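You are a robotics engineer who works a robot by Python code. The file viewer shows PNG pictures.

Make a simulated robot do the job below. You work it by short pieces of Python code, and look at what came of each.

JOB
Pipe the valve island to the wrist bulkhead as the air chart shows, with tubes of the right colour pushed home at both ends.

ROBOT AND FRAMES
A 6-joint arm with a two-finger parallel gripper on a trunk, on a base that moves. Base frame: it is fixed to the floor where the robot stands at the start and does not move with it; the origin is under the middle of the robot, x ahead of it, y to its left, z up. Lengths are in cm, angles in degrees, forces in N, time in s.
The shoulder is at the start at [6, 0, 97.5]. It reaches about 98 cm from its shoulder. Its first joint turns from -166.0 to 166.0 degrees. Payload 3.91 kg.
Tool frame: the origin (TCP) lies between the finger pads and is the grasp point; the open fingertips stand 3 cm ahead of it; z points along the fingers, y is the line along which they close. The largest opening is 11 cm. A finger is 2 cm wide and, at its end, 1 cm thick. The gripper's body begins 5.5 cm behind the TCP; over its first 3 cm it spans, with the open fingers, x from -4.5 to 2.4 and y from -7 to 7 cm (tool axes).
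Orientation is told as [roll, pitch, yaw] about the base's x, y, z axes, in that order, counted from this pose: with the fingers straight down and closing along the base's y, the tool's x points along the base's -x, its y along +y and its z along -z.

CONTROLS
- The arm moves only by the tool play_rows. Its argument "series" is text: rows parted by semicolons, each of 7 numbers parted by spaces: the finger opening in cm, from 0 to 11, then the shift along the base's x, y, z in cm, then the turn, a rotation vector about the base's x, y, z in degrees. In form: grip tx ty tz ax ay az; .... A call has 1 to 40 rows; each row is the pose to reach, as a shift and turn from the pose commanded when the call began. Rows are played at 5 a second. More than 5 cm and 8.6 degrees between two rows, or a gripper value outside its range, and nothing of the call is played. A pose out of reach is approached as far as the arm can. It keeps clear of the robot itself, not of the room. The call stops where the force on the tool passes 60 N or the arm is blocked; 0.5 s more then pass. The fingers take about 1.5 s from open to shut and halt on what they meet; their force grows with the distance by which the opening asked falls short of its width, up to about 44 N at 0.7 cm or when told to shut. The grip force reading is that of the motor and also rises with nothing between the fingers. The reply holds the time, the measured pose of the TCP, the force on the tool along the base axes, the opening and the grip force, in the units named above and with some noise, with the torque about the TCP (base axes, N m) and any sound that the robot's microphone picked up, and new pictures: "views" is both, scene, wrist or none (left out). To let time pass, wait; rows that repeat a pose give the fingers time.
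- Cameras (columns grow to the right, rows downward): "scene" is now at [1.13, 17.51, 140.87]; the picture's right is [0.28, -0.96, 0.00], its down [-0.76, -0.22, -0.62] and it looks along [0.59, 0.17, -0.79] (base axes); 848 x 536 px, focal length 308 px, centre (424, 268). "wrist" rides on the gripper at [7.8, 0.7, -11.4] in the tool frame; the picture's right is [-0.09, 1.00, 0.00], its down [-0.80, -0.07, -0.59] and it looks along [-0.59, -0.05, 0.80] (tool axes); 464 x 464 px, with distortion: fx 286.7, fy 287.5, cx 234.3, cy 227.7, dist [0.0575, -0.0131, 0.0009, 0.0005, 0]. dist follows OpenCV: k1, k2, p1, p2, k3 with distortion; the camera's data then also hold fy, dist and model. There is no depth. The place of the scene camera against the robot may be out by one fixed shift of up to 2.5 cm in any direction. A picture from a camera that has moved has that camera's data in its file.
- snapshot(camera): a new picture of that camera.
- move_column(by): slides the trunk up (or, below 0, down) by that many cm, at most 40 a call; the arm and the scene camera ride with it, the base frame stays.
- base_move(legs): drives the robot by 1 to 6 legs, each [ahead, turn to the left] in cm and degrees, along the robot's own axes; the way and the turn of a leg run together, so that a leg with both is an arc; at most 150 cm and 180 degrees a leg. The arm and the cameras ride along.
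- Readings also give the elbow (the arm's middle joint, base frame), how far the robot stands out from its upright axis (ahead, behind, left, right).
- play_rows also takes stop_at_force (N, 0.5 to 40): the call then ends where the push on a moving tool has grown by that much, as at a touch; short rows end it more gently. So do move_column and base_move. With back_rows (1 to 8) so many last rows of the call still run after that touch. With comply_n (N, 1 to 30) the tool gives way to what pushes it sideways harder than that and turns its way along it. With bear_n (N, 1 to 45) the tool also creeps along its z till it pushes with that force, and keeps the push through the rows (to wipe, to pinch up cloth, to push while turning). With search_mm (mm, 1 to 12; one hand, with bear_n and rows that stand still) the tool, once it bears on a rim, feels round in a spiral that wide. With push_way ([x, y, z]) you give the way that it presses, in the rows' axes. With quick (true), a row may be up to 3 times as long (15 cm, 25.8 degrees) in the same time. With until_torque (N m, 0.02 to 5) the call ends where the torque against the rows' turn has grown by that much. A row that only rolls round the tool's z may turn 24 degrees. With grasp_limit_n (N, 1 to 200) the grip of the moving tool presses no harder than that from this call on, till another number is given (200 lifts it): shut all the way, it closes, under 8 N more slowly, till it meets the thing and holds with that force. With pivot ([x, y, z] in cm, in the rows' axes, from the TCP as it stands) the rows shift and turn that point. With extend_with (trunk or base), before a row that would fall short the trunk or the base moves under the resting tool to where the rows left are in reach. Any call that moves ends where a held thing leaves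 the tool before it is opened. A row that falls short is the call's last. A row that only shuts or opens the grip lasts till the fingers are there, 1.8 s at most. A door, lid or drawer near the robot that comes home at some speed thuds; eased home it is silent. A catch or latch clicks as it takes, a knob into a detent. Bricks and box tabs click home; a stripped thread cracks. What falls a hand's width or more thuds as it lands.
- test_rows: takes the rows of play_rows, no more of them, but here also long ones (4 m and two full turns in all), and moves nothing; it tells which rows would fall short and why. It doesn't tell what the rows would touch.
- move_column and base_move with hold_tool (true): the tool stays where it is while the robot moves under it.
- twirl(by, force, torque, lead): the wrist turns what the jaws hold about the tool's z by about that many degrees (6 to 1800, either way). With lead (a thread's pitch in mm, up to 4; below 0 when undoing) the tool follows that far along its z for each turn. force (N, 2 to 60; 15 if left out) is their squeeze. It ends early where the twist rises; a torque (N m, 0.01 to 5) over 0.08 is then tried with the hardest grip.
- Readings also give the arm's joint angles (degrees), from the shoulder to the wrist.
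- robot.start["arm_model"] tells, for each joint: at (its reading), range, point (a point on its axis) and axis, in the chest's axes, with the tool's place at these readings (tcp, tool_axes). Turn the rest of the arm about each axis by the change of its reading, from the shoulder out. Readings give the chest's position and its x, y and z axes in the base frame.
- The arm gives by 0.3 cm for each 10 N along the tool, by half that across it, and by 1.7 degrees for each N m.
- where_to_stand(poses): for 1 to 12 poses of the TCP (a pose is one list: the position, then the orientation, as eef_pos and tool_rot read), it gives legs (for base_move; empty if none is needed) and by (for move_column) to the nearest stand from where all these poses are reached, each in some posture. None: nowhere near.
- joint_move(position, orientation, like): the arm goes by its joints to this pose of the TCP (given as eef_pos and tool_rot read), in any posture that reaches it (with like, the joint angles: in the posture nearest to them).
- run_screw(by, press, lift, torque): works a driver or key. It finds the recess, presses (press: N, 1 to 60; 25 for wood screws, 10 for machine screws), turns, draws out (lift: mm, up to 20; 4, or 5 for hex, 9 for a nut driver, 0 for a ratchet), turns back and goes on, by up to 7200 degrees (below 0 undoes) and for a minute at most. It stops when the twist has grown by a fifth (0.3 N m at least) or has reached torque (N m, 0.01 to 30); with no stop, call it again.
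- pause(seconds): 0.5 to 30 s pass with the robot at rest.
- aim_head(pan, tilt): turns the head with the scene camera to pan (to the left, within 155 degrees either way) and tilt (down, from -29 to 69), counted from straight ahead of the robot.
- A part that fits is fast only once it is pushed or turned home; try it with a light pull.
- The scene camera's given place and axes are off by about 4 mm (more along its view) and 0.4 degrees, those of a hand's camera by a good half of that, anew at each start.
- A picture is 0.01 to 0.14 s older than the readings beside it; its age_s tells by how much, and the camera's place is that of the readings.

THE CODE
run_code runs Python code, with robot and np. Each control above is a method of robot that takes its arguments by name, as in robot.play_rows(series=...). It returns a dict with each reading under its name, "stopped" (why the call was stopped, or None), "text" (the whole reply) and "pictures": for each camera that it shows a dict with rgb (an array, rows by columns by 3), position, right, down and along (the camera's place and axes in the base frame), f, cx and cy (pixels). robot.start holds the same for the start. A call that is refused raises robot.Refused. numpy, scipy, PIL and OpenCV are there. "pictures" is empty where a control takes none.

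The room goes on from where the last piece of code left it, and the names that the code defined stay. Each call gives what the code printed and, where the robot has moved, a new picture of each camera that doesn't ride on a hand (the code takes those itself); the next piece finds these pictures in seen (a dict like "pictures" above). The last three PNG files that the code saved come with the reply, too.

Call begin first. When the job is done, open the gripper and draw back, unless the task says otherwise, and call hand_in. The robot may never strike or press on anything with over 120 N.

Request:
begin()

```text
The code runs in /workdir/runs/start0.
time_s: 0.0
eef_pos: [38.55, -12.58, 111.4]
tool_rot: [-0.1, 0.0, 0.0]
wrist_force: [0.0, 0.1, 0.1]
ft_torque: [-0.02, 0.0, 0.03]
grip_width: 11.01
grip_force: 0.0
joint angles: [21.0, -7.8, 0.0, 112.6, 0.0, 75.3, -21.0]
elbow: [4.68, 0.55, 137.26]
trunk travel left (down, up): [-40.0, 21.0]
robot x, y, heading: [0.09, 0.15, 0.2]
stands out: [43.7, 26.0, 26.3, 26.3]
chest position: [0.05, -0.02, 97.49]
chest axes: [[1.0, 0.0, 0.0], [0.0, 1.0, 0.0], [0.0, 0.0, 1.0]]
head pan, tilt: [16.0, 52.0]
at 0 s; pictures: scene
```

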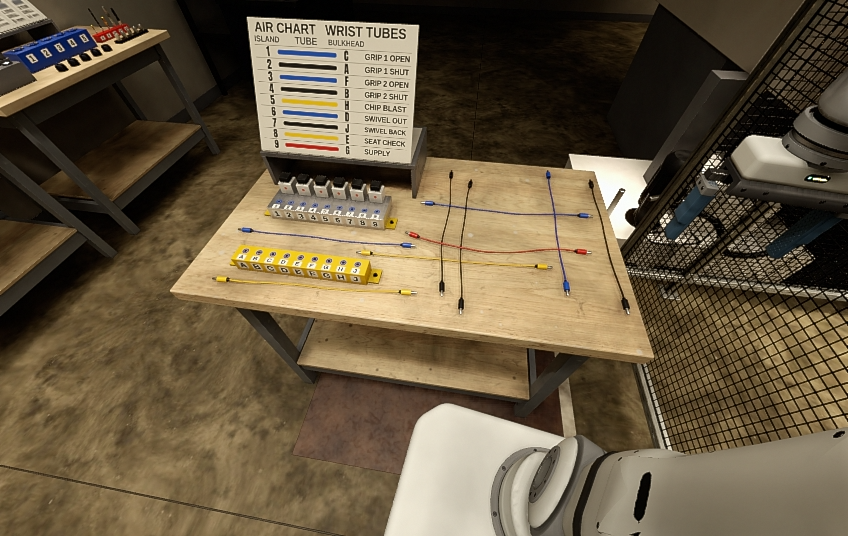

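```python
from PIL import Image
import cv2, json
s=robot.start
for k,v in s.items():
    if k not in('pictures','text'): print(k,v)
print({k:{a:b for a,b in v.items() if a!='rgb'} for k,v in s['pictures'].items()})
im=s['pictures']['scene']['rgb']
Image.fromarray(im[0:200,220:450]).resize((1380,1200),Image.LANCZOS).save('chart.png')
Image.fromarray(im[150:340,160:660]).resize((2000,760),Image.LANCZOS).save('bench.png')
```

```text
stopped None
time_s 0.0
eef_pos [38.55, -12.58, 111.4]
tool_rot [-0.1, 0.0, 0.0]
wrist_force [0.0, 0.1, 0.1]
ft_torque [-0.02, 0.0, 0.03]
grip_width 11.01
grip_force 0.0
joint angles [21.0, -7.8, 0.0, 112.6, 0.0, 75.3, -21.0]
elbow [4.68, 0.55, 137.26]
trunk travel left (down, up) [-40.0, 21.0]
robot x, y, heading [0.09, 0.15, 0.2]
stands out [43.7, 26.0, 26.3, 26.3]
chest position [0.05, -0.02, 97.49]
chest axes [[1.0, 0.0, 0.0], [0.0, 1.0, 0.0], [0.0, 0.0, 1.0]]
head pan, tilt [16.0, 52.0]
arm_model {'at': [20.98, -7.82, 0.0, 112.56, 0.0, 75.26, -20.98], 'range': [[-164.0, 164.0], [-84.0, 118.0], [0.0, 0.0], [2.0, 147.0], [-164.0, 164.0], [-115.0, 115.0], [-172.0, 172.0]], 'point': [[6.0, 0.0, -15.98], [6.0, 0.0, 0.02], [4.47, 0.58, 11.9], [4.41, 0.61, 40.16], [16.0, -3.84, 40.8], [38.72, -12.55, 34.4], [38.72, -12.55, 27.4]], 'axis': [[0.0, 0.0, -1.0], [0.358, 0.9337, 0.0], [0.0, 0.0, 0.0], [0.358, 0.9337, 0.0], [0.903, -0.3462, -0.2544], [0.358, 0.9337, 0.0], [0.0, 0.0, -1.0]], 'slides': [False, False, False, False, False, False, False], 'tcp': [38.72, -12.55, 13.9], 'tool_axes': [[-1.0, -0.0001, 0.0], [-0.0001, 1.0, 0.0], [0.0, 0.0, -1.0]]}
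{'scene': {'position': array([  1.13,  17.51, 140.87]), 'right': array([ 0.2759, -0.9612,  0.    ]), 'down': array([-0.7573, -0.2174, -0.6158]), 'along': array([ 0.5919,  0.1699, -0.7879]), 'f': 308.4, 'cx': 424.0, 'cy': 268.0, 'age_s': 0.108}, 'wrist': {'position': array([ 30.85, -11.91, 122.81]), 'right': array([0.0878, 0.9961, 0.0014]), 'down': array([ 0.8012, -0.0714,  0.5942]), 'along': array([ 0.592 , -0.051 , -0.8043]), 'f': 286.7, 'cx': 234.3, 'cy': 227.7, 'fy': 287.5, 'dist': array([ 0.0575, -0.0131,  0.0009,  0.0005,  0.    ]), 'model': 'radial', 'age_s': 0.123}}
at 0 s; pictures: chart.png, bench.png
```

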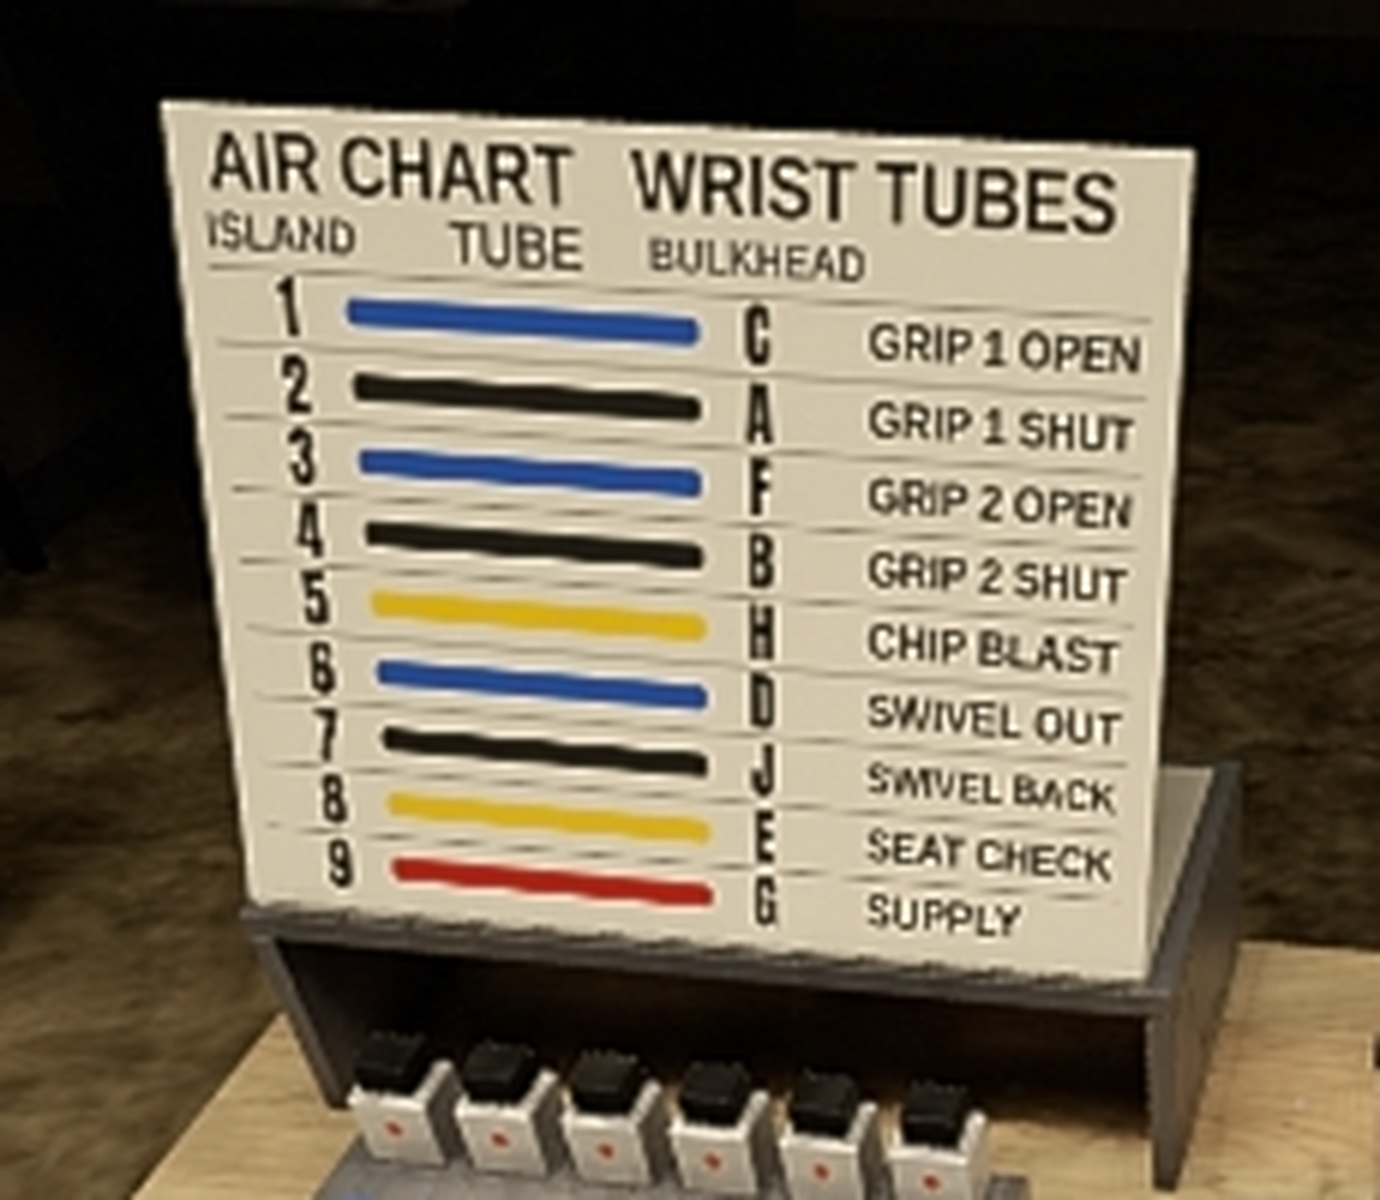

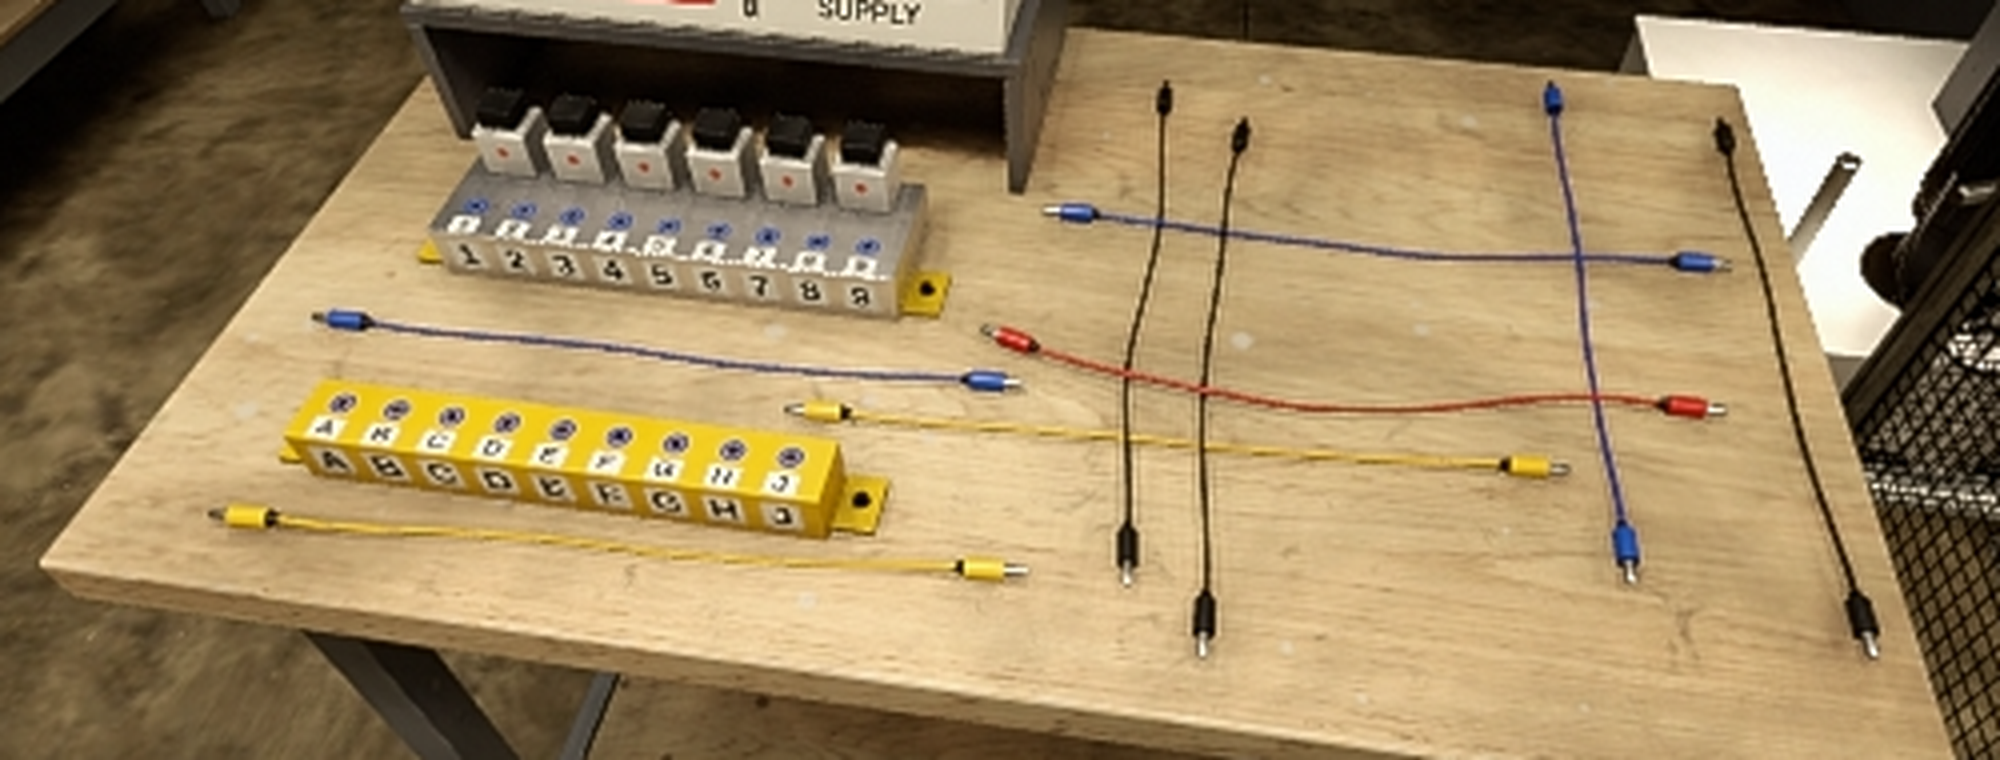

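```python
from scipy.spatial.transform import Rotation as Rot
np.set_printoptions(precision=2,suppress=True,linewidth=160)
def ray(p,u,v):
    if 'dist' in p:
        K=np.array([[p['f'],0,p['cx']],[0,p['fy'],p['cy']],[0,0,1]])
        x,y=cv2.undistortPoints(np.array([[[u,v]]],float),K,np.array(p['dist'],float))[0,0]
    else:
        x,y=(u-p['cx'])/p['f'],(v-p['cy'])/p['f']
    d=np.array(p['along'])+x*np.array(p['right'])+y*np.array(p['down'])
    return np.array(p['position'],float),d/np.linalg.norm(d)
def onz(p,u,v,z):
    o,d=ray(p,u,v); return o+d*(z-o[2])/d[2]
def proj(p,X):
    X=np.atleast_2d(np.array(X,float))-p['position']
    c=np.stack([X@p['right'],X@p['down'],X@p['along']],1)
    if 'dist' in p:
        K=np.array([[p['f'],0,p['cx']],[0,p['fy'],p['cy']],[0,0,1]])
        return cv2.projectPoints(c,np.zeros(3),np.zeros(3),K,np.array(p['dist'],float))[0].reshape(-1,2)
    return np.stack([p['cx']+p['f']*c[:,0]/c[:,2],p['cy']+p['f']*c[:,1]/c[:,2]],1)
def tri(obs):
    A=np.zeros((3,3));b=np.zeros(3)
    for p,u,v in obs:
        o,d=ray(p,u,v);M=np.eye(3)-np.outer(d,d);A+=M;b+=M@o
    X=np.linalg.solve(A,b)
    return X,[np.round(proj(p,X)[0]-[u,v],1) for p,u,v in obs]
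def save(p,name,box=None,s=2):
    im=p['rgb'] if isinstance(p,dict) else p
    if box: im=im[box[1]:box[3],box[0]:box[2]]
    Image.fromarray(np.ascontiguousarray(im)).resize((int(im.shape[1]*s),int(im.shape[0]*s)),Image.BICUBIC).save(name)
S0=s['pictures']['scene'];W0=s['pictures']['wrist']
save(W0,'w.png')
for z in (70,75,80,85):
    print(z,[onz(S0,*uv,z) for uv in [(170,291),(653,357),(594,171),(245,250),(357,264),(279,201),(377,211)]])
```

```text
70 [array([27.32, 97.86, 70.  ]), array([ 43.57, -27.01,  70.  ]), array([118.27, -17.26,  70.  ]), array([45.99, 87.3 , 70.  ]), array([50.36, 52.18, 70.  ]), array([69.03, 90.  , 70.  ]), array([73.65, 55.  , 70.  ])]
75 [array([25.48, 92.19, 75.  ]), array([ 40.57, -23.87,  75.  ]), array([110.01, -14.81,  75.  ]), array([42.82, 82.37, 75.  ]), array([46.89, 49.73, 75.  ]), array([64.24, 84.88, 75.  ]), array([68.54, 52.35, 75.  ])]
80 [array([23.63, 86.52, 80.  ]), array([ 37.58, -20.73,  80.  ]), array([101.74, -12.36,  80.  ]), array([39.66, 77.45, 80.  ]), array([43.41, 47.29, 80.  ]), array([59.45, 79.77, 80.  ]), array([63.42, 49.71, 80.  ])]
85 [array([21.78, 80.85, 85.  ]), array([ 34.59, -17.59,  85.  ]), array([93.48, -9.9 , 85.  ]), array([36.49, 72.53, 85.  ]), array([39.94, 44.84, 85.  ]), array([54.66, 74.66, 85.  ]), array([58.3 , 47.06, 85.  ])]
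at 0 s; pictures: w.png
```

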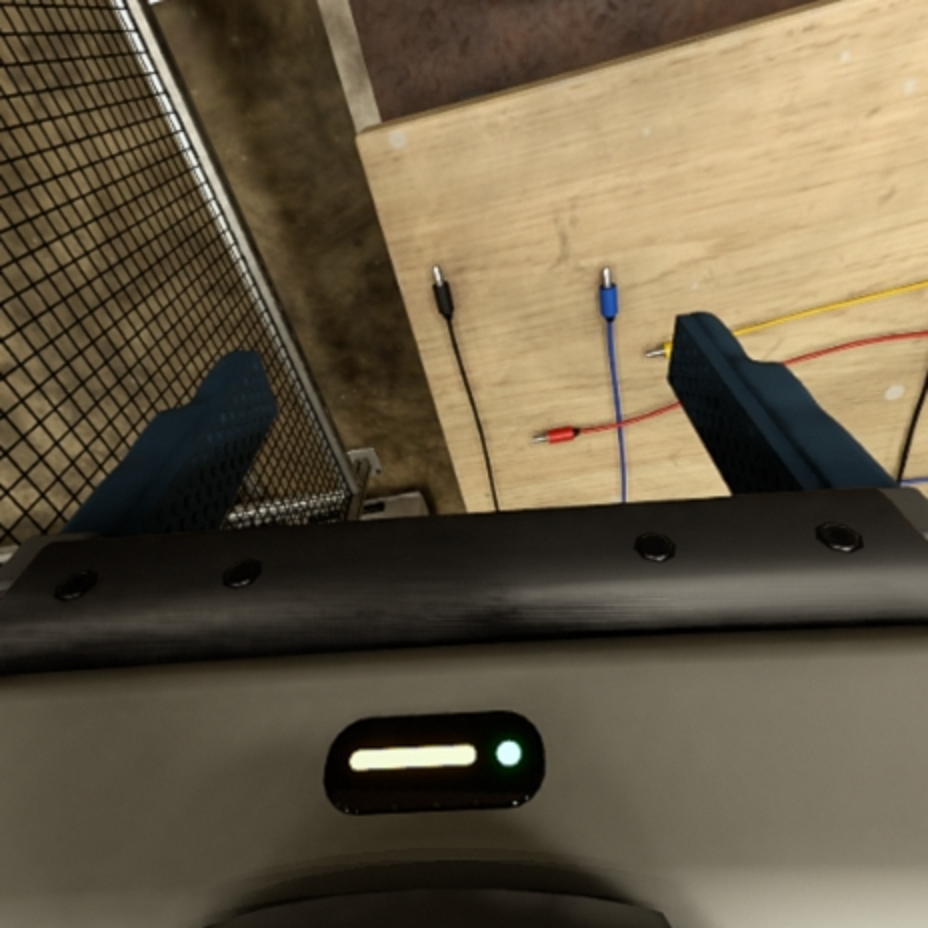

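```python
pairs=[((653,357),(179,68)),((626,304),(221.5,149)),((566.5,286.5),(304,150)),((581.5,251.7),(280,217.5))]
for a,b in pairs: print(tri([(S0,*a),(W0,*b)]))
```

```text
(array([ 35.76, -18.94,  82.95]), [array([0.4, 0.4]), array([0.6, 0.5])])
(array([ 45.97, -14.72,  84.08]), [array([1.1, 1.6]), array([1.9, 2. ])])
(array([47.88, -2.91, 82.89]), [array([1. , 2.4]), array([2.3, 3.3])])
(array([59.37, -6.28, 83.12]), [array([0.7, 2.6]), array([2. , 3.4])])
at 0 s; pictures: none, as the robot has not moved
```

```python
AM=s['arm_model']
R0=np.array([[-1,0,0],[0,1,0],[0,0,-1.]])
def rpy2R(r): return Rot.from_euler('xyz',r,degrees=True).as_matrix()@R0
def R2rpy(R): return Rot.from_matrix(R@R0.T).as_euler('xyz',degrees=True)
def rv(v): return Rot.from_rotvec(np.radians(v)).as_matrix()
AT=np.array(AM['at']);PT=np.array(AM['point']);AX=np.array(AM['axis']);LIM=np.array(AM['range'])
def fk_chest(q,full=False):
    R=np.eye(3);t=np.zeros(3);pts=[];axs=[]
    for i in range(7):
        pts.append(R@PT[i]+t);axs.append(R@AX[i])
        if i==2: continue
        Ri=rv(AX[i]/np.linalg.norm(AX[i])*(q[i]-AT[i]))
        t=t+R@(PT[i]-Ri@PT[i]);R=R@Ri
    p=R@np.array(AM['tcp'])+t;Rt=R@np.array(AM['tool_axes']).T
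    return (p,Rt,np.array(pts),np.array(axs)) if full else (p,Rt)
print(*fk_chest(np.zeros(7),True),sep='\n')
rs=[robot.snapshot(camera='wrist') for i in range(8)]
print(rs[0].keys()); print(rs[0]['text'])
for r in rs: print(r.get('time_s'),r.get('eef_pos'),r.get('tool_rot'),r['pictures']['wrist']['position'],r['pictures']['wrist']['along'].tolist())
```

```text
[ 6.   -0.   97.52]
[[ 1.  0. -0.]
 [-0.  1.  0.]
 [ 0. -0.  1.]]
[[  6.     0.   -15.98]
 [  6.     0.     0.02]
 [  6.    -0.01  12.01]
 [  9.77   0.    40.02]
 [  6.    -0.01  51.86]
 [  6.    -0.    77.02]
 [  6.    -0.    84.02]]
[[ 0.  0. -1.]
 [-0.  1.  0.]
 [ 0.  0.  0.]
 [-0.  1.  0.]
 [-0.  0.  1.]
 [-0.  1. -0.]
 [-0.  0.  1.]]
dict_keys(['stopped', 'text', 'taken', 'pictures'])
taken
None None None [ 30.85 -11.91 122.81] [0.592, -0.051, -0.8043]
None None None [ 30.85 -11.91 122.81] [0.592, -0.051, -0.8043]
None None None [ 30.85 -11.91 122.81] [0.592, -0.051, -0.8043]
None None None [ 30.85 -11.91 122.81] [0.592, -0.051, -0.8043]
None None None [ 30.85 -11.91 122.81] [0.592, -0.051, -0.8043]
None None None [ 30.85 -11.91 122.81] [0.592, -0.051, -0.8043]
None None None [ 30.85 -11.91 122.81] [0.592, -0.051, -0.8043]
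None None None [ 30.85 -11.91 122.81] [0.592, -0.051, -0.8043]
at 0 s; pictures: none, as the robot has not moved
```

```python
for i in range(5):
    r=robot.pause(seconds=0.5); print(r['time_s'],r['eef_pos'],r['tool_rot'],r['wrist_force'],r['joint angles'],r['chest position'],r['robot x, y, heading'])
print(r['text'])
p=robot.snapshot(camera='wrist')['pictures']['wrist'];print(p['position'],p['along'].tolist())
```

```text
0.5 [38.55, -12.57, 111.4] [-0.1, 0.0, 0.0] [0.1, -0.1, 0.5] [21.0, -7.8, 0.0, 112.6, 0.0, 75.3, -21.0] [0.05, -0.02, 97.49] [0.09, 0.15, 0.2]
1.0 [38.55, -12.58, 111.4] [-0.1, 0.0, 0.0] [-0.8, -0.2, -0.1] [21.0, -7.8, 0.0, 112.6, 0.0, 75.3, -21.0] [0.05, -0.02, 97.49] [0.09, 0.15, 0.2]
1.5 [38.55, -12.58, 111.4] [-0.1, 0.0, 0.0] [-1.0, -0.7, 1.0] [21.0, -7.8, 0.0, 112.6, 0.0, 75.3, -21.0] [0.05, -0.02, 97.49] [0.09, 0.15, 0.2]
2.0 [38.55, -12.58, 111.4] [-0.1, 0.0, 0.0] [0.5, -0.6, -0.1] [21.0, -7.8, 0.0, 112.6, 0.0, 75.3, -21.0] [0.05, -0.02, 97.49] [0.09, 0.15, 0.2]
2.5 [38.55, -12.58, 111.4] [-0.1, 0.0, 0.0] [-0.2, -0.5, 0.5] [21.0, -7.8, 0.0, 112.6, 0.0, 75.3, -21.0] [0.05, -0.02, 97.49] [0.09, 0.15, 0.2]
time_s: 2.5
eef_pos: [38.55, -12.58, 111.4]
tool_rot: [-0.1, 0.0, 0.0]
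wrist_force: [-0.2, -0.5, 0.5]
mean force: [0.39, 0.04, -0.1]
ft_torque: [-0.03, -0.03, 0.03]
grip_width: 11.01
grip_force: 0.1
joint angles: [21.0, -7.8, 0.0, 112.6, 0.0, 75.3, -21.0]
elbow: [4.68, 0.55, 137.26]
trunk travel left (down, up): [-40.0, 21.0]
robot x, y, heading: [0.09, 0.15, 0.2]
stands out: [43.7, 26.0, 26.3, 26.3]
chest position: [0.05, -0.02, 97.49]
chest axes: [[1.0, 0.0, 0.0], [0.0, 1.0, 0.0], [0.0, 0.0, 1.0]]
head pan, tilt: [16.0, 52.0]
[ 30.85 -11.91 122.81] [0.592, -0.051, -0.8043]
at 3 s; pictures: scene
```

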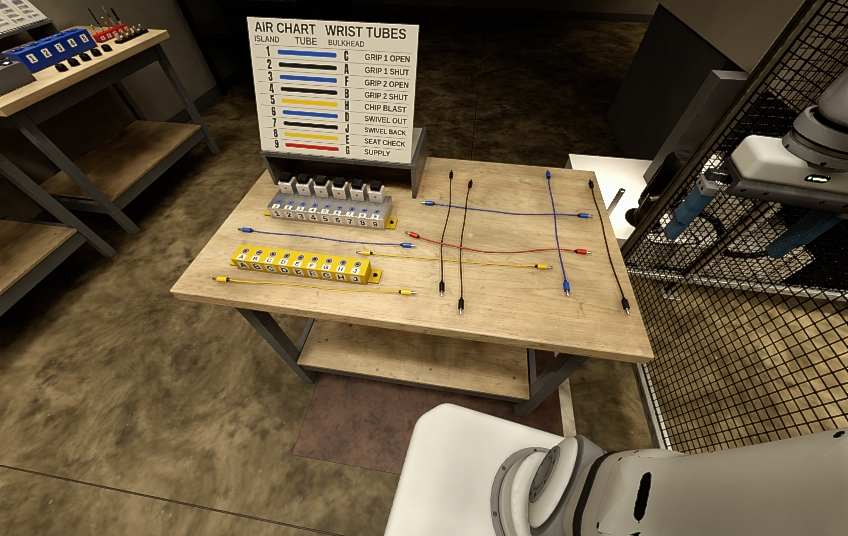

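```python
def Rz(a): return rv([0,0,a])
def Ry(a): return rv([0,a,0])
def Rx(a): return rv([a,0,0])
LAST={'r':r,'grip':11.0}
def upd(r):
    if 'eef_pos' in r: LAST['r']=r
    return r
def cur():
    r=LAST['r'];return np.array(r['eef_pos'],float),rpy2R(r['tool_rot'])
def curq(): return np.array(LAST['r']['joint angles'],float)
def chest():
    r=LAST['r'];h=r['robot x, y, heading'][2]
    return np.array(r['chest position'],float),np.array(r['chest axes'],float).T if abs(h)<0.5 else Rz(h)
def fk(q,ch=None,full=False):
    c,C=ch or chest()
    R=Rz(-q[0]);sh=np.array([6,0,0.]);R2=R@Ry(q[1]);el=sh+R2@[3.77,0,40.0]
    R4=R2@Ry(q[3]);w=el+R4@[-3.77,0,37.0];R6=R4@Rz(q[4])@Ry(q[5]);R7=R6@Rz(q[6]);p=w+R7@[0,0,20.5]
    if full: return c+C@p,C@R7,c+C@sh,c+C@el,c+C@w
    return c+C@p,C@R7
L1=np.hypot(3.77,40);A1=np.degrees(np.arctan2(3.77,40));L2=np.hypot(3.77,37);A2=np.degrees(np.arctan2(-3.77,37))
def wrap(a): return (a+180)%360-180
def ik(p,R,ch=None,margin=0,alls=False):
    c,C=ch or chest()
    p=C.T@(np.array(p)-c);R=C.T@R
    w=p-20.5*R[:,2]-[6,0,0];d=np.linalg.norm(w)
    cb=(d*d-L1**2-L2**2)/(2*L1*L2)
    if abs(cb)>1: return []
    b=np.degrees(np.arccos(cb));q4=b+A1-A2
    q1=-np.degrees(np.arctan2(w[1],w[0]));ang=np.degrees(np.arctan2(np.hypot(w[0],w[1]),w[2]))
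    q2=ang-np.degrees(np.arctan2(L2*np.sin(np.radians(b)),L1+L2*np.cos(np.radians(b))))-A1
    M=(Rz(-q1)@Ry(q2+q4)).T@R
    q6=np.degrees(np.arccos(np.clip(M[2,2],-1,1)));q5=np.degrees(np.arctan2(M[1,2],M[0,2]));q7=np.degrees(np.arctan2(M[2,1],-M[2,0]))
    out=[]
    for q in ([q1,q2,0,q4,q5,q6,q7],[q1,q2,0,q4,wrap(q5+180),-q6,wrap(q7+180)]):
        q=np.array(q)
        if alls or lmargin(q)>=margin: out.append(q)
    return out
def lmargin(q):
    m=np.minimum(q-LIM[:,0],LIM[:,1]-q);m[2]=999;return m.min()
print(fk(curq()),ik(*cur()))
def ang(Ra,Rb): return np.degrees(Rot.from_matrix(Rb@Ra.T).magnitude())
def brief(r):
    return f"t={r['time_s']} p={r['eef_pos']} rot={r['tool_rot']} F={r['wrist_force']} mF={r.get('mean force')} T={r['ft_torque']} w={r['grip_width']} gf={r['grip_force']} q={r['joint angles']} stop={r['stopped']}"
def rowstr(poses,p0,Rs,grip):
    rows=[]
    for i,(p,R) in enumerate(poses):
        g=grip[i] if hasattr(grip,'__len__') else grip
        rows.append(' '.join('%.3f'%x for x in [g,*(p-p0),*Rot.from_matrix(R@Rs.T).as_rotvec(degrees=True)]))
    return ';'.join(rows)
def play(poses,grip=None,**kw):
    if grip is None: grip=LAST['grip']
    LAST['grip']=grip
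    i=0;p0,Rs=cur()
    while i<len(poses):
        j=i
        while j<len(poses) and j-i<40 and ang(Rs,poses[j][1])<160: j+=1
        r=upd(robot.play_rows(series=rowstr(poses[i:j],p0,Rs,grip),**kw))
        if r['stopped']: print('STOPPED',r['stopped']);return r
        p0,Rs=poses[j-1];i=j
    return r
def lin(p0,Ra,p1,Rb,ds=3.0,da=6.5):
    n=max(1,int(np.ceil(max(np.linalg.norm(p1-p0)/ds,ang(Ra,Rb)/da))))
    w=Rot.from_matrix(Rb@Ra.T).as_rotvec(degrees=True)
    return [(p0+(p1-p0)*k/n,rv(w*k/n)@Ra) for k in range(1,n+1)]
def track(poses,q0=None,ch=None):
    q=curq() if q0 is None else q0;Q=[]
    for p,R in poses:
        so=ik(p,R,ch,alls=True)
        if not so: return None
        so=[q+wrap(x-q) for x in so]
        q=min(so,key=lambda x:np.abs(x-q).sum());Q.append(q)
    return np.array(Q)
def goto(p=None,R=None,grip=None,ds=3.0,da=6.5,check=True,**kw):
    p0,Ra=cur();p=p0 if p is None else np.array(p,float);R=Ra if R is None else R
    ps=lin(p0,Ra,p,R,ds,da)
    if check:
        Q=track(lin(p0,Ra,p,R,1,2))
        if Q is None: raise Exception('out of reach')
        m=min(lmargin(q) for q in Q)
        if m<1: raise Exception(f'joint limit {m} {Q[-1]}')
    return play(ps,grip,**kw)
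def snap(c='wrist'): return robot.snapshot(camera=c)['pictures'][c]
def toolR(az,tilt,camup):
    # fingers point to azimuth az, leaning by tilt from straight down; camera on the upper or lower side
    a=np.radians(az);t=np.radians(tilt);h=np.array([np.cos(a),np.sin(a),0])
    z=h*np.sin(t)+np.array([0,0,-np.cos(t)]);x=h*np.cos(t)+np.array([0,0,np.sin(t)])
    if not camup: x=-x
    return np.stack([x,np.cross(z,x),z],1)
Rt=toolR(90,45,False);pt=np.array([42,25,108.])
print(track(lin(*cur(),pt,Rt))[[0,3,6,9,-1]])
r=goto(pt,Rt,grip=3);print(brief(r))
Sg=snap('scene');save(Sg,'s.png',s=2);save(snap(),'w.png')
```

```text
(array([ 38.73, -12.57, 111.33]), array([[-1.,  0., -0.],
       [-0.,  1.,  0.],
       [ 0.,  0., -1.]])) [array([ 21.07,  -8.12,   0.  , 112.79,  -0.1 ,  75.3 , -21.05])]
[[  18.99   -9.55    0.    114.5     2.88   73.8   -25.07]
 [  12.35  -12.47    0.    118.79   12.17   69.38  -37.54]
 [   5.22  -13.14    0.    121.85   22.     64.99  -51.11]
 [  -2.17  -11.34    0.    123.41   32.39   61.04  -66.48]
 [ -16.32   -0.48    0.    120.12   52.74   58.51 -101.99]]
t=6.2 p=[42.01, 25.11, 108.04] rot=[0.3, -45.0, 90.0] F=[-0.3, 0.4, 0.2] mF=None T=[-0.01, 0.04, 0.02] w=2.97 gf=0.0 q=[-16.5, -0.3, 0.0, 119.9, 52.7, 58.6, -101.7] stop=None
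at 6 s; pictures: scene, s.png, w.png
```

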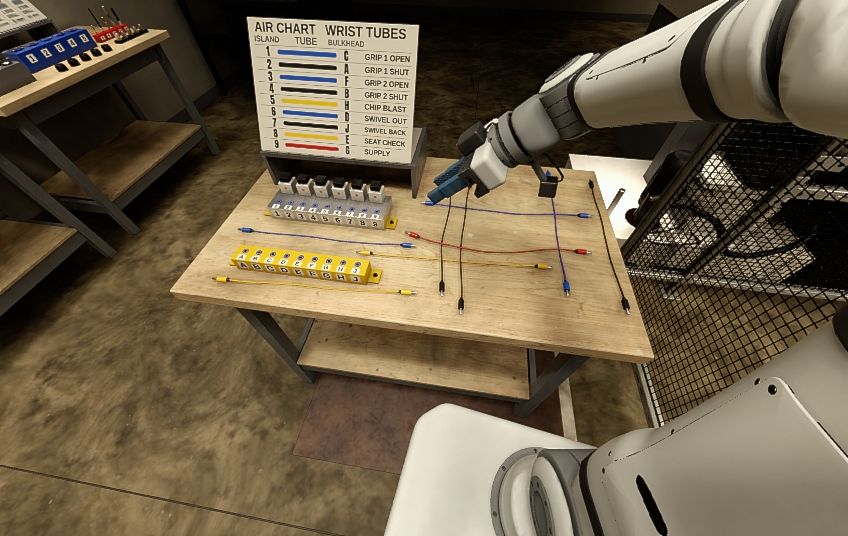

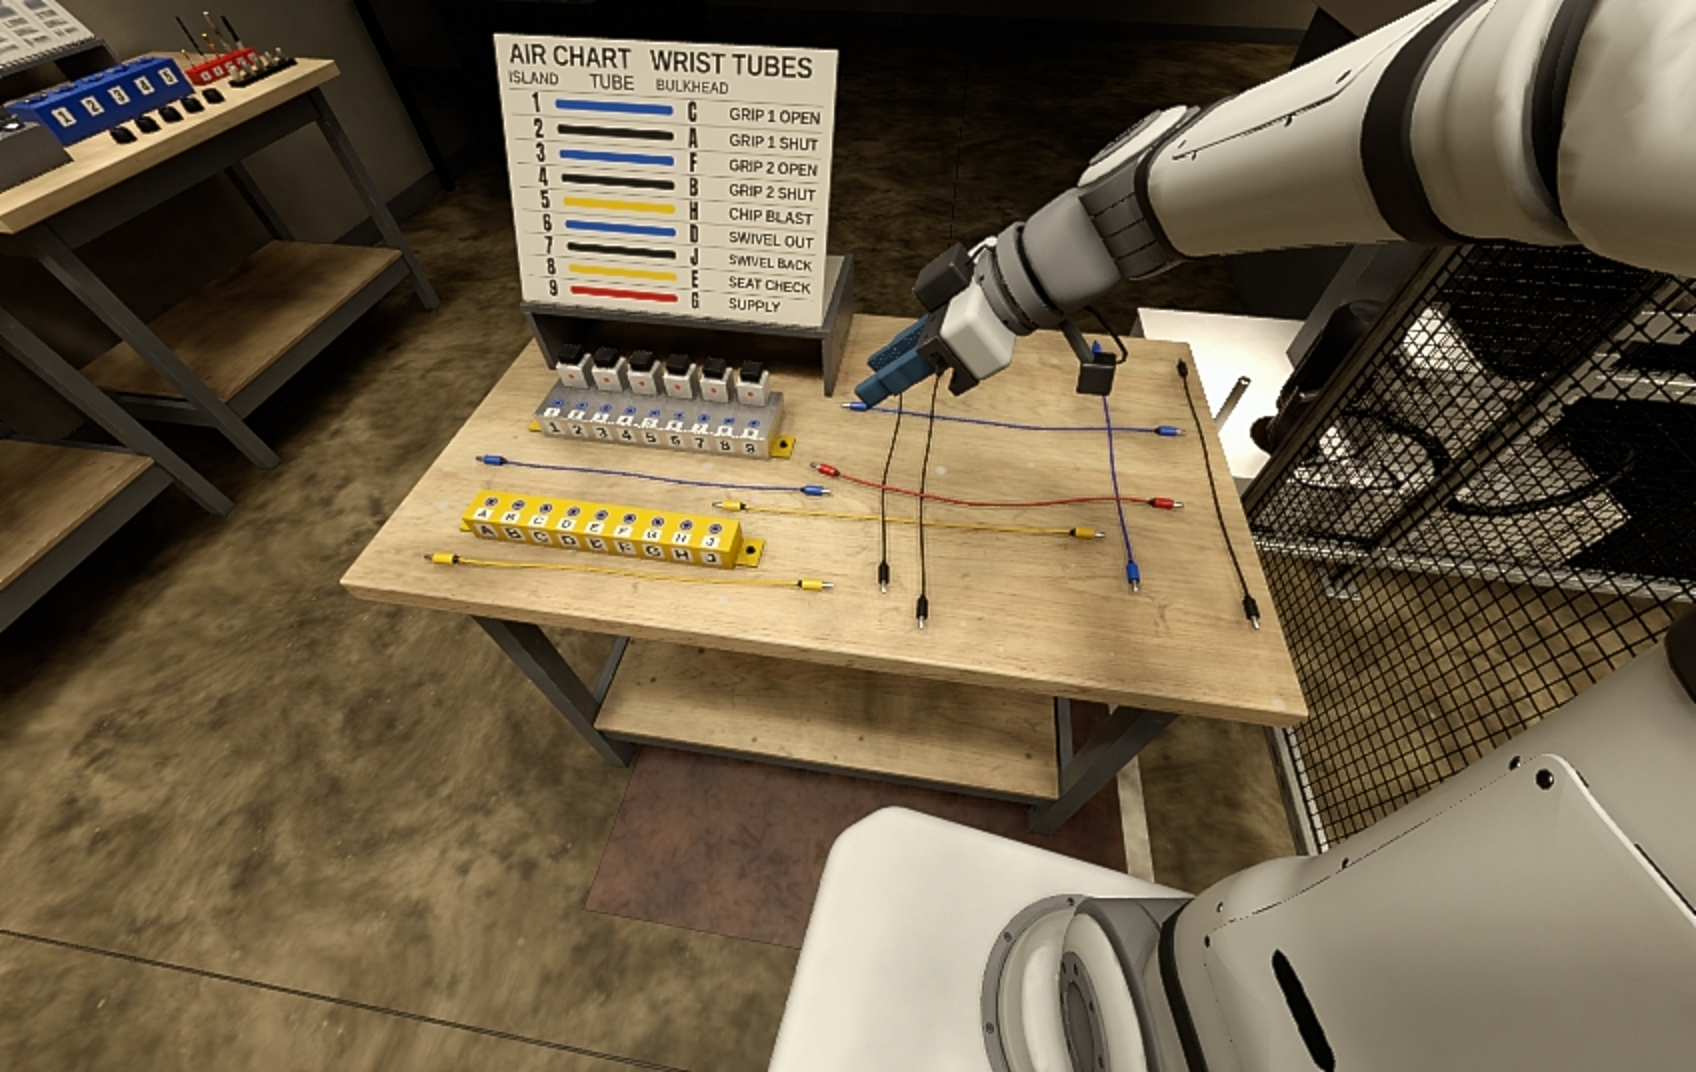

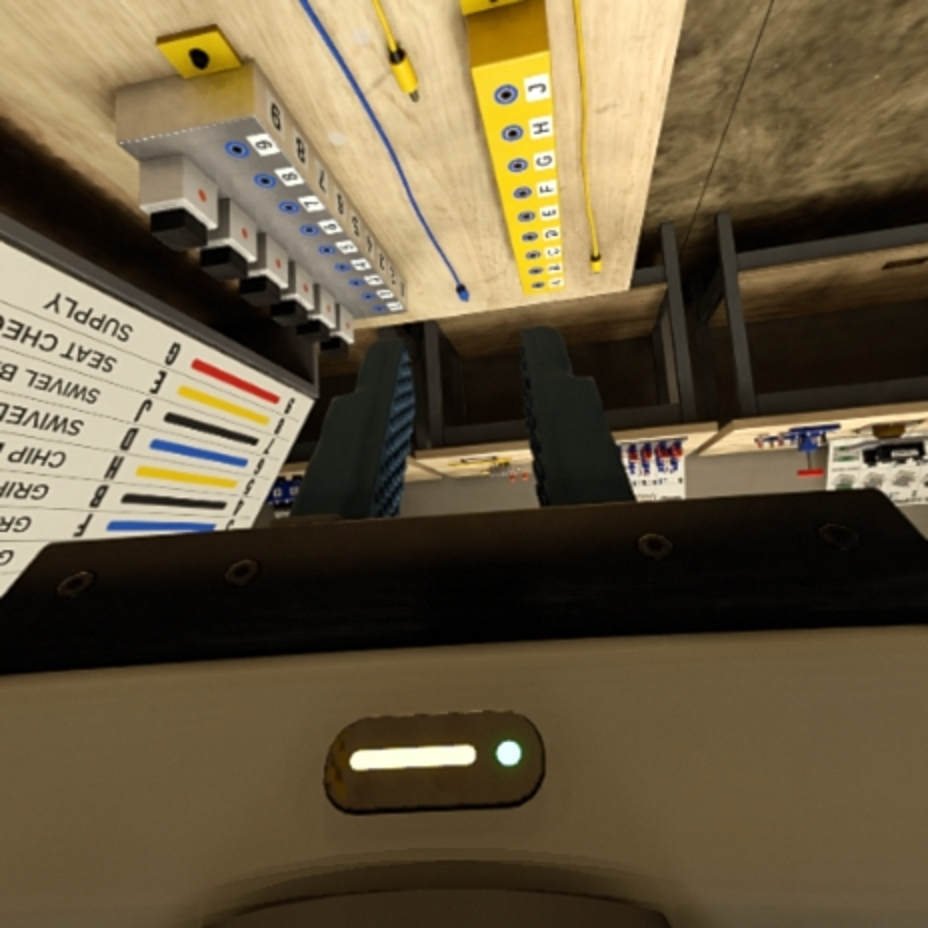

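```python
def grid_overlay(p,P0,Rt,name,box,s=4,xs=range(-8,13,2),zs=range(-22,5,2),y=0):
    im=cv2.resize(np.ascontiguousarray(p['rgb'][box[1]:box[3],box[0]:box[2]]),None,fx=s,fy=s,interpolation=cv2.INTER_CUBIC)
    for x in xs:
        for z in zs:
            u=(proj(p,P0+Rt@[x,y,z])[0]-box[:2]+.5)*s-.5
            cv2.circle(im,(int(u[0]),int(u[1])),4 if (x==0 or z==0) else 2,(255,0,0) if x%10 or z%10 else (0,255,0),-1)
    Image.fromarray(im).save(name)
cam=Sg['position'];pt=np.array([27,22,121.])
z=np.array([0.05,1,0]);mid=pt-6*z;y=(mid-cam)/np.linalg.norm(mid-cam);z=z-y*(z@y);z/=np.linalg.norm(z)
Rt=np.stack([np.cross(y,z),y,z],1);print(Rt)
print(track(lin(*cur(),pt,Rt)))
```

```text
[[ 0.61  0.79  0.06]
 [-0.03 -0.05  1.  ]
 [ 0.79 -0.61 -0.  ]]
[[ -16.63   -2.6     0.    121.78   53.93   56.68 -107.81]
 [ -16.78   -4.9     0.    123.69   55.51   54.76 -114.08]
 [ -16.87   -7.14    0.    125.58   57.39   53.01 -120.64]
 [ -16.9    -9.31    0.    127.44   59.58   51.5  -127.49]
 [ -16.86  -11.39    0.    129.25   62.06   50.25 -134.63]
 [ -16.74  -13.38    0.    131.     64.8    49.31 -142.06]
 [ -16.53  -15.26    0.    132.7    67.75   48.72 -149.72]
 [ -16.22  -17.03    0.    134.32   70.86   48.52 -157.58]
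 [ -15.82  -18.67    0.    135.86   74.02   48.73 -165.54]
 [ -15.31  -20.18    0.    137.31   77.16   49.37 -173.53]
 [ -14.7   -21.54    0.    138.66   80.17   50.43 -181.46]
 [ -13.99  -22.75    0.    139.9    82.98   51.91 -189.26]
 [ -13.2   -23.81    0.    141.03   85.52   53.77 -196.87]
 [ -12.33  -24.7     0.    142.02   87.73   55.99 -204.24]
 [ -11.4   -25.43    0.    142.89   89.61   58.51 -211.35]
 [ -10.43  -26.      0.    143.61   91.13   61.28 -218.2 ]
 [  -9.45  -26.43    0.    144.19   92.31   64.24 -224.8 ]
 [  -8.47  -26.71    0.    144.61   93.16   67.34 -231.16]
 [  -7.53  -26.88    0.    144.88   93.71   70.52 -237.31]
 [  -6.65  -26.94    0.    144.99   93.98   73.73 -243.26]
 [  -5.84  -26.92    0.    144.94   93.99   76.92 -249.02]
 [  -5.12  -26.84    0.    144.74   93.78   80.05 -254.63]
 [  -4.51  -26.72    0.    144.39   93.36   83.09 -260.09]]
at 6 s; pictures: none, as the robot has not moved
```

```python
y=-y;Rt=np.stack([np.cross(y,z),y,z],1);pt=np.array([30,22,121.])
Q=track(lin(*cur(),pt,Rt));print(Q[[0,5,-1]])
r=goto(pt,Rt,grip=1.4);print(brief(r))
Sg=snap('scene');
c=proj(Sg,pt-8*Rt[:,2])[0].astype(int);box=np.array([c[0]-170,max(0,c[1]-130),c[0]+170,c[1]+130])
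grid_overlay(Sg,*cur(),'s.png',box,s=4);save(snap(),'w.png')
```

```text
[[ -14.71   -1.96    0.    121.49   56.98   62.04 -101.39]
 [  -7.29  -11.37    0.    131.63   77.01   76.65  -94.21]
 [  -3.92  -21.46    0.    141.11   93.31   83.73  -82.05]]
t=8.7 p=[30.21, 21.93, 120.75] rot=[89.3, -52.1, -2.6] F=[0.1, -0.7, 0.1] mF=None T=[-0.01, 0.05, 0.01] w=1.38 gf=0.1 q=[-3.6, -21.2, 0.0, 141.1, 93.0, 83.9, -82.3] stop=None
at 9 s; pictures: scene, s.png, w.png
```

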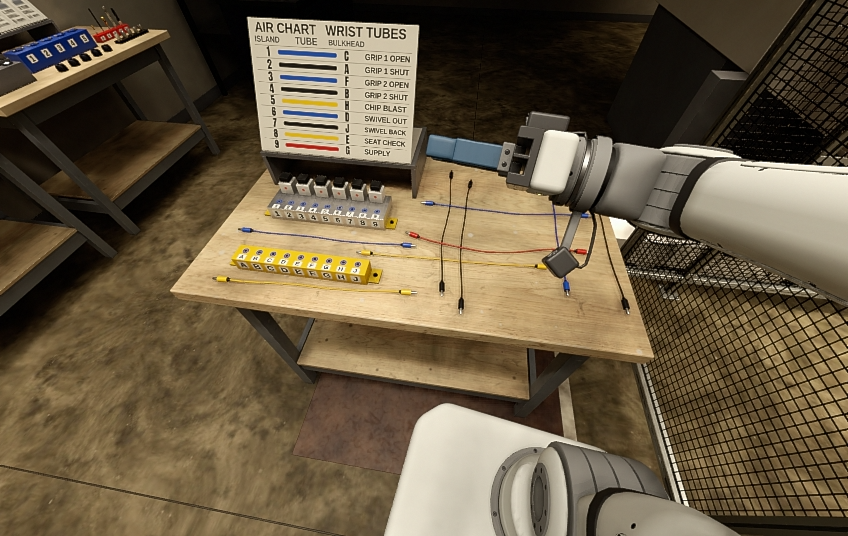

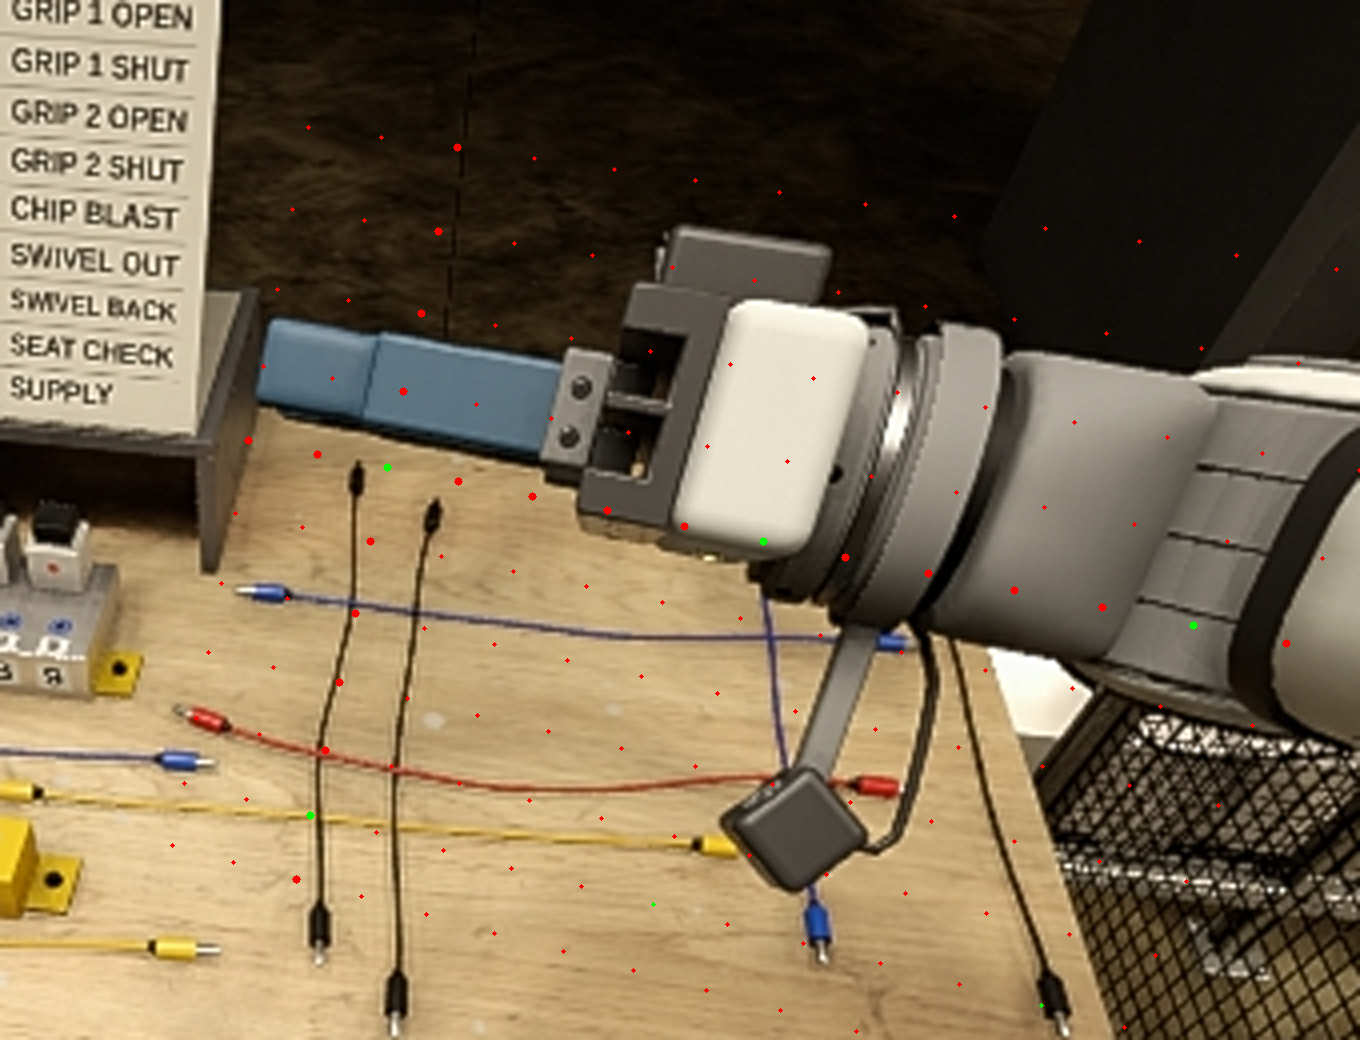

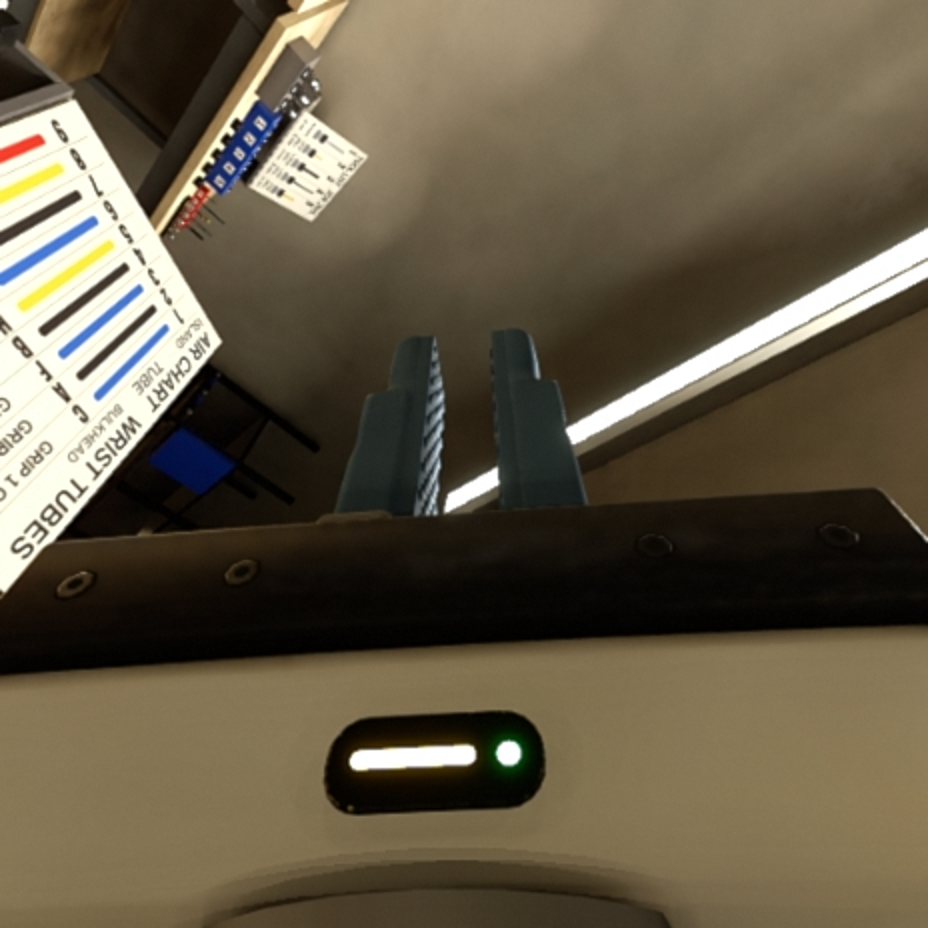

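```python
r=goto([40,0,112],R0,grip=3);print(brief(r))
r=upd(robot.base_move(legs=[[0,96],[10.3,0],[0,-56]]));print(r['text'])
r=upd(robot.aim_head(pan=-15,tilt=50));print(r['pictures']['scene']['position'])
```

```text
t=12.6 p=[40.03, 0.13, 112.24] rot=[-0.2, -0.1, 0.1] F=[0.4, 1.2, -0.4] mF=None T=[0.01, 0.07, 0.01] w=2.98 gf=0.0 q=[-0.3, -9.6, 0.0, 112.9, -0.2, 76.6, 0.2] stop=None
time_s: 20.8
eef_pos: [29.33, 36.6, 112.31]
tool_rot: [-0.1, -0.1, 40.2]
wrist_force: [0.3, 0.1, -0.1]
ft_torque: [-0.02, -0.03, 0.0]
grip_width: 2.98
grip_force: 0.0
joint angles: [-0.3, -9.8, 0.0, 113.0, -0.1, 76.6, 0.1]
elbow: [1.32, 12.65, 137.56]
trunk travel left (down, up): [-40.0, 21.0]
robot x, y, heading: [-0.95, 10.85, 40.1]
stands out: [44.4, 26.0, 26.3, 26.3]
chest position: [-1.06, 10.84, 97.45]
chest axes: [[0.7653, 0.6437, -0.0002], [-0.6437, 0.7653, -0.0002], [0.0001, 0.0003, 1.0]]
head pan, tilt: [16.0, 52.0]
[ -8.08  21.36 141.18]
at 22 s; pictures: scene
```

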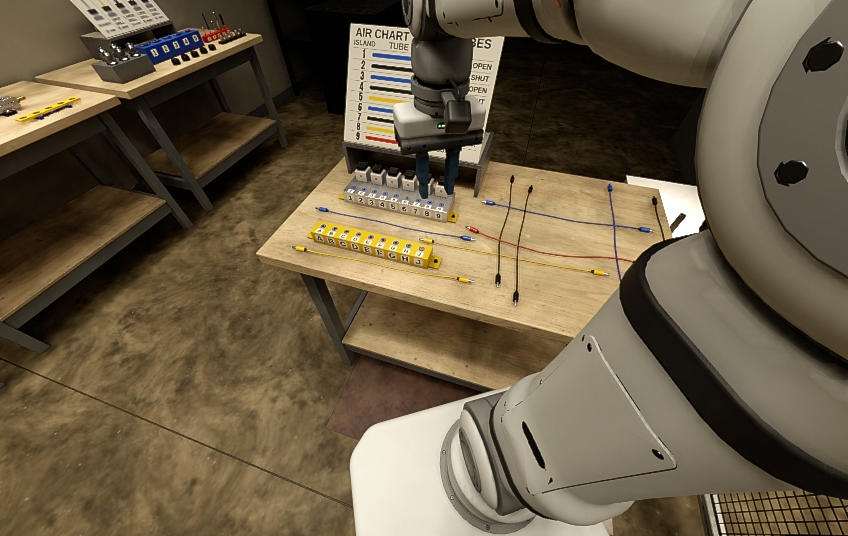

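```python
def chest():
    r=LAST['r'];return np.array(r['chest position'],float),np.array(r['chest axes'],float).T
TA=7.4
def T(u,v,z): return Rz(TA)@np.array([u,v,z],float)
def iT(p): return np.array(p)@Rz(TA)
CAMT=np.array([7.8,0.7,-11.4])
def lookpose(X,R,dist,off=18):
    # put X at dist from the camera, 'off' degrees up from the picture's centre
    d=np.array([-np.sin(np.radians(36.3-off)),-0.03,np.cos(np.radians(36.3-off))])
    return np.array(X)-R@(CAMT+d*dist)
VIEWS=[]
def view(name=None,s=2):
    r=upd(robot.pause(seconds=0.5));p=snap();p=dict(p);p['tcp'],p['R']=cur();VIEWS.append(p)
    if name: save(p,name,box=(0,0,464,280),s=s)
    return p
R=toolR(TA+180,-10,True)  # camera on the near side
R=toolR(TA,10,False)
for i,(u,v) in enumerate([(52,45),(52,60)]):
    R=toolR(TA+180,10,True)
    p=lookpose(T(u,v,87),R,32);print(iT(p),ik(p,R))
    r=goto(p,R,grip=11);print(brief(r));view(f'w{i}.png',3)
```

```text
[ 53.08  45.26 106.08] [array([ 1.36, 29.58,  0.  , 72.58,  5.18, 86.43, 30.58])]
t=24.2 p=[46.94, 51.8, 105.95] rot=[0.2, 10.0, 7.5] F=[0.0, -0.4, 0.2] mF=None T=[-0.01, 0.01, -0.03] w=10.98 gf=0.1 q=[1.4, 29.8, 0.0, 72.3, 5.3, 86.3, 30.4] stop=None
[ 53.08  60.26 106.08] [array([-9.36, 47.52,  0.  , 41.18,  6.75, 98.69, 42.6 ])]
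t=26.2 p=[44.53, 66.65, 106.28] rot=[-0.2, 9.7, 7.5] F=[-0.7, -0.5, -0.3] mF=None T=[0.02, -0.01, 0.02] w=10.98 gf=0.0 q=[-9.6, 47.3, 0.0, 41.5, 6.4, 98.6, 42.8] stop=None
at 27 s; pictures: scene, w0.png, w1.png
```

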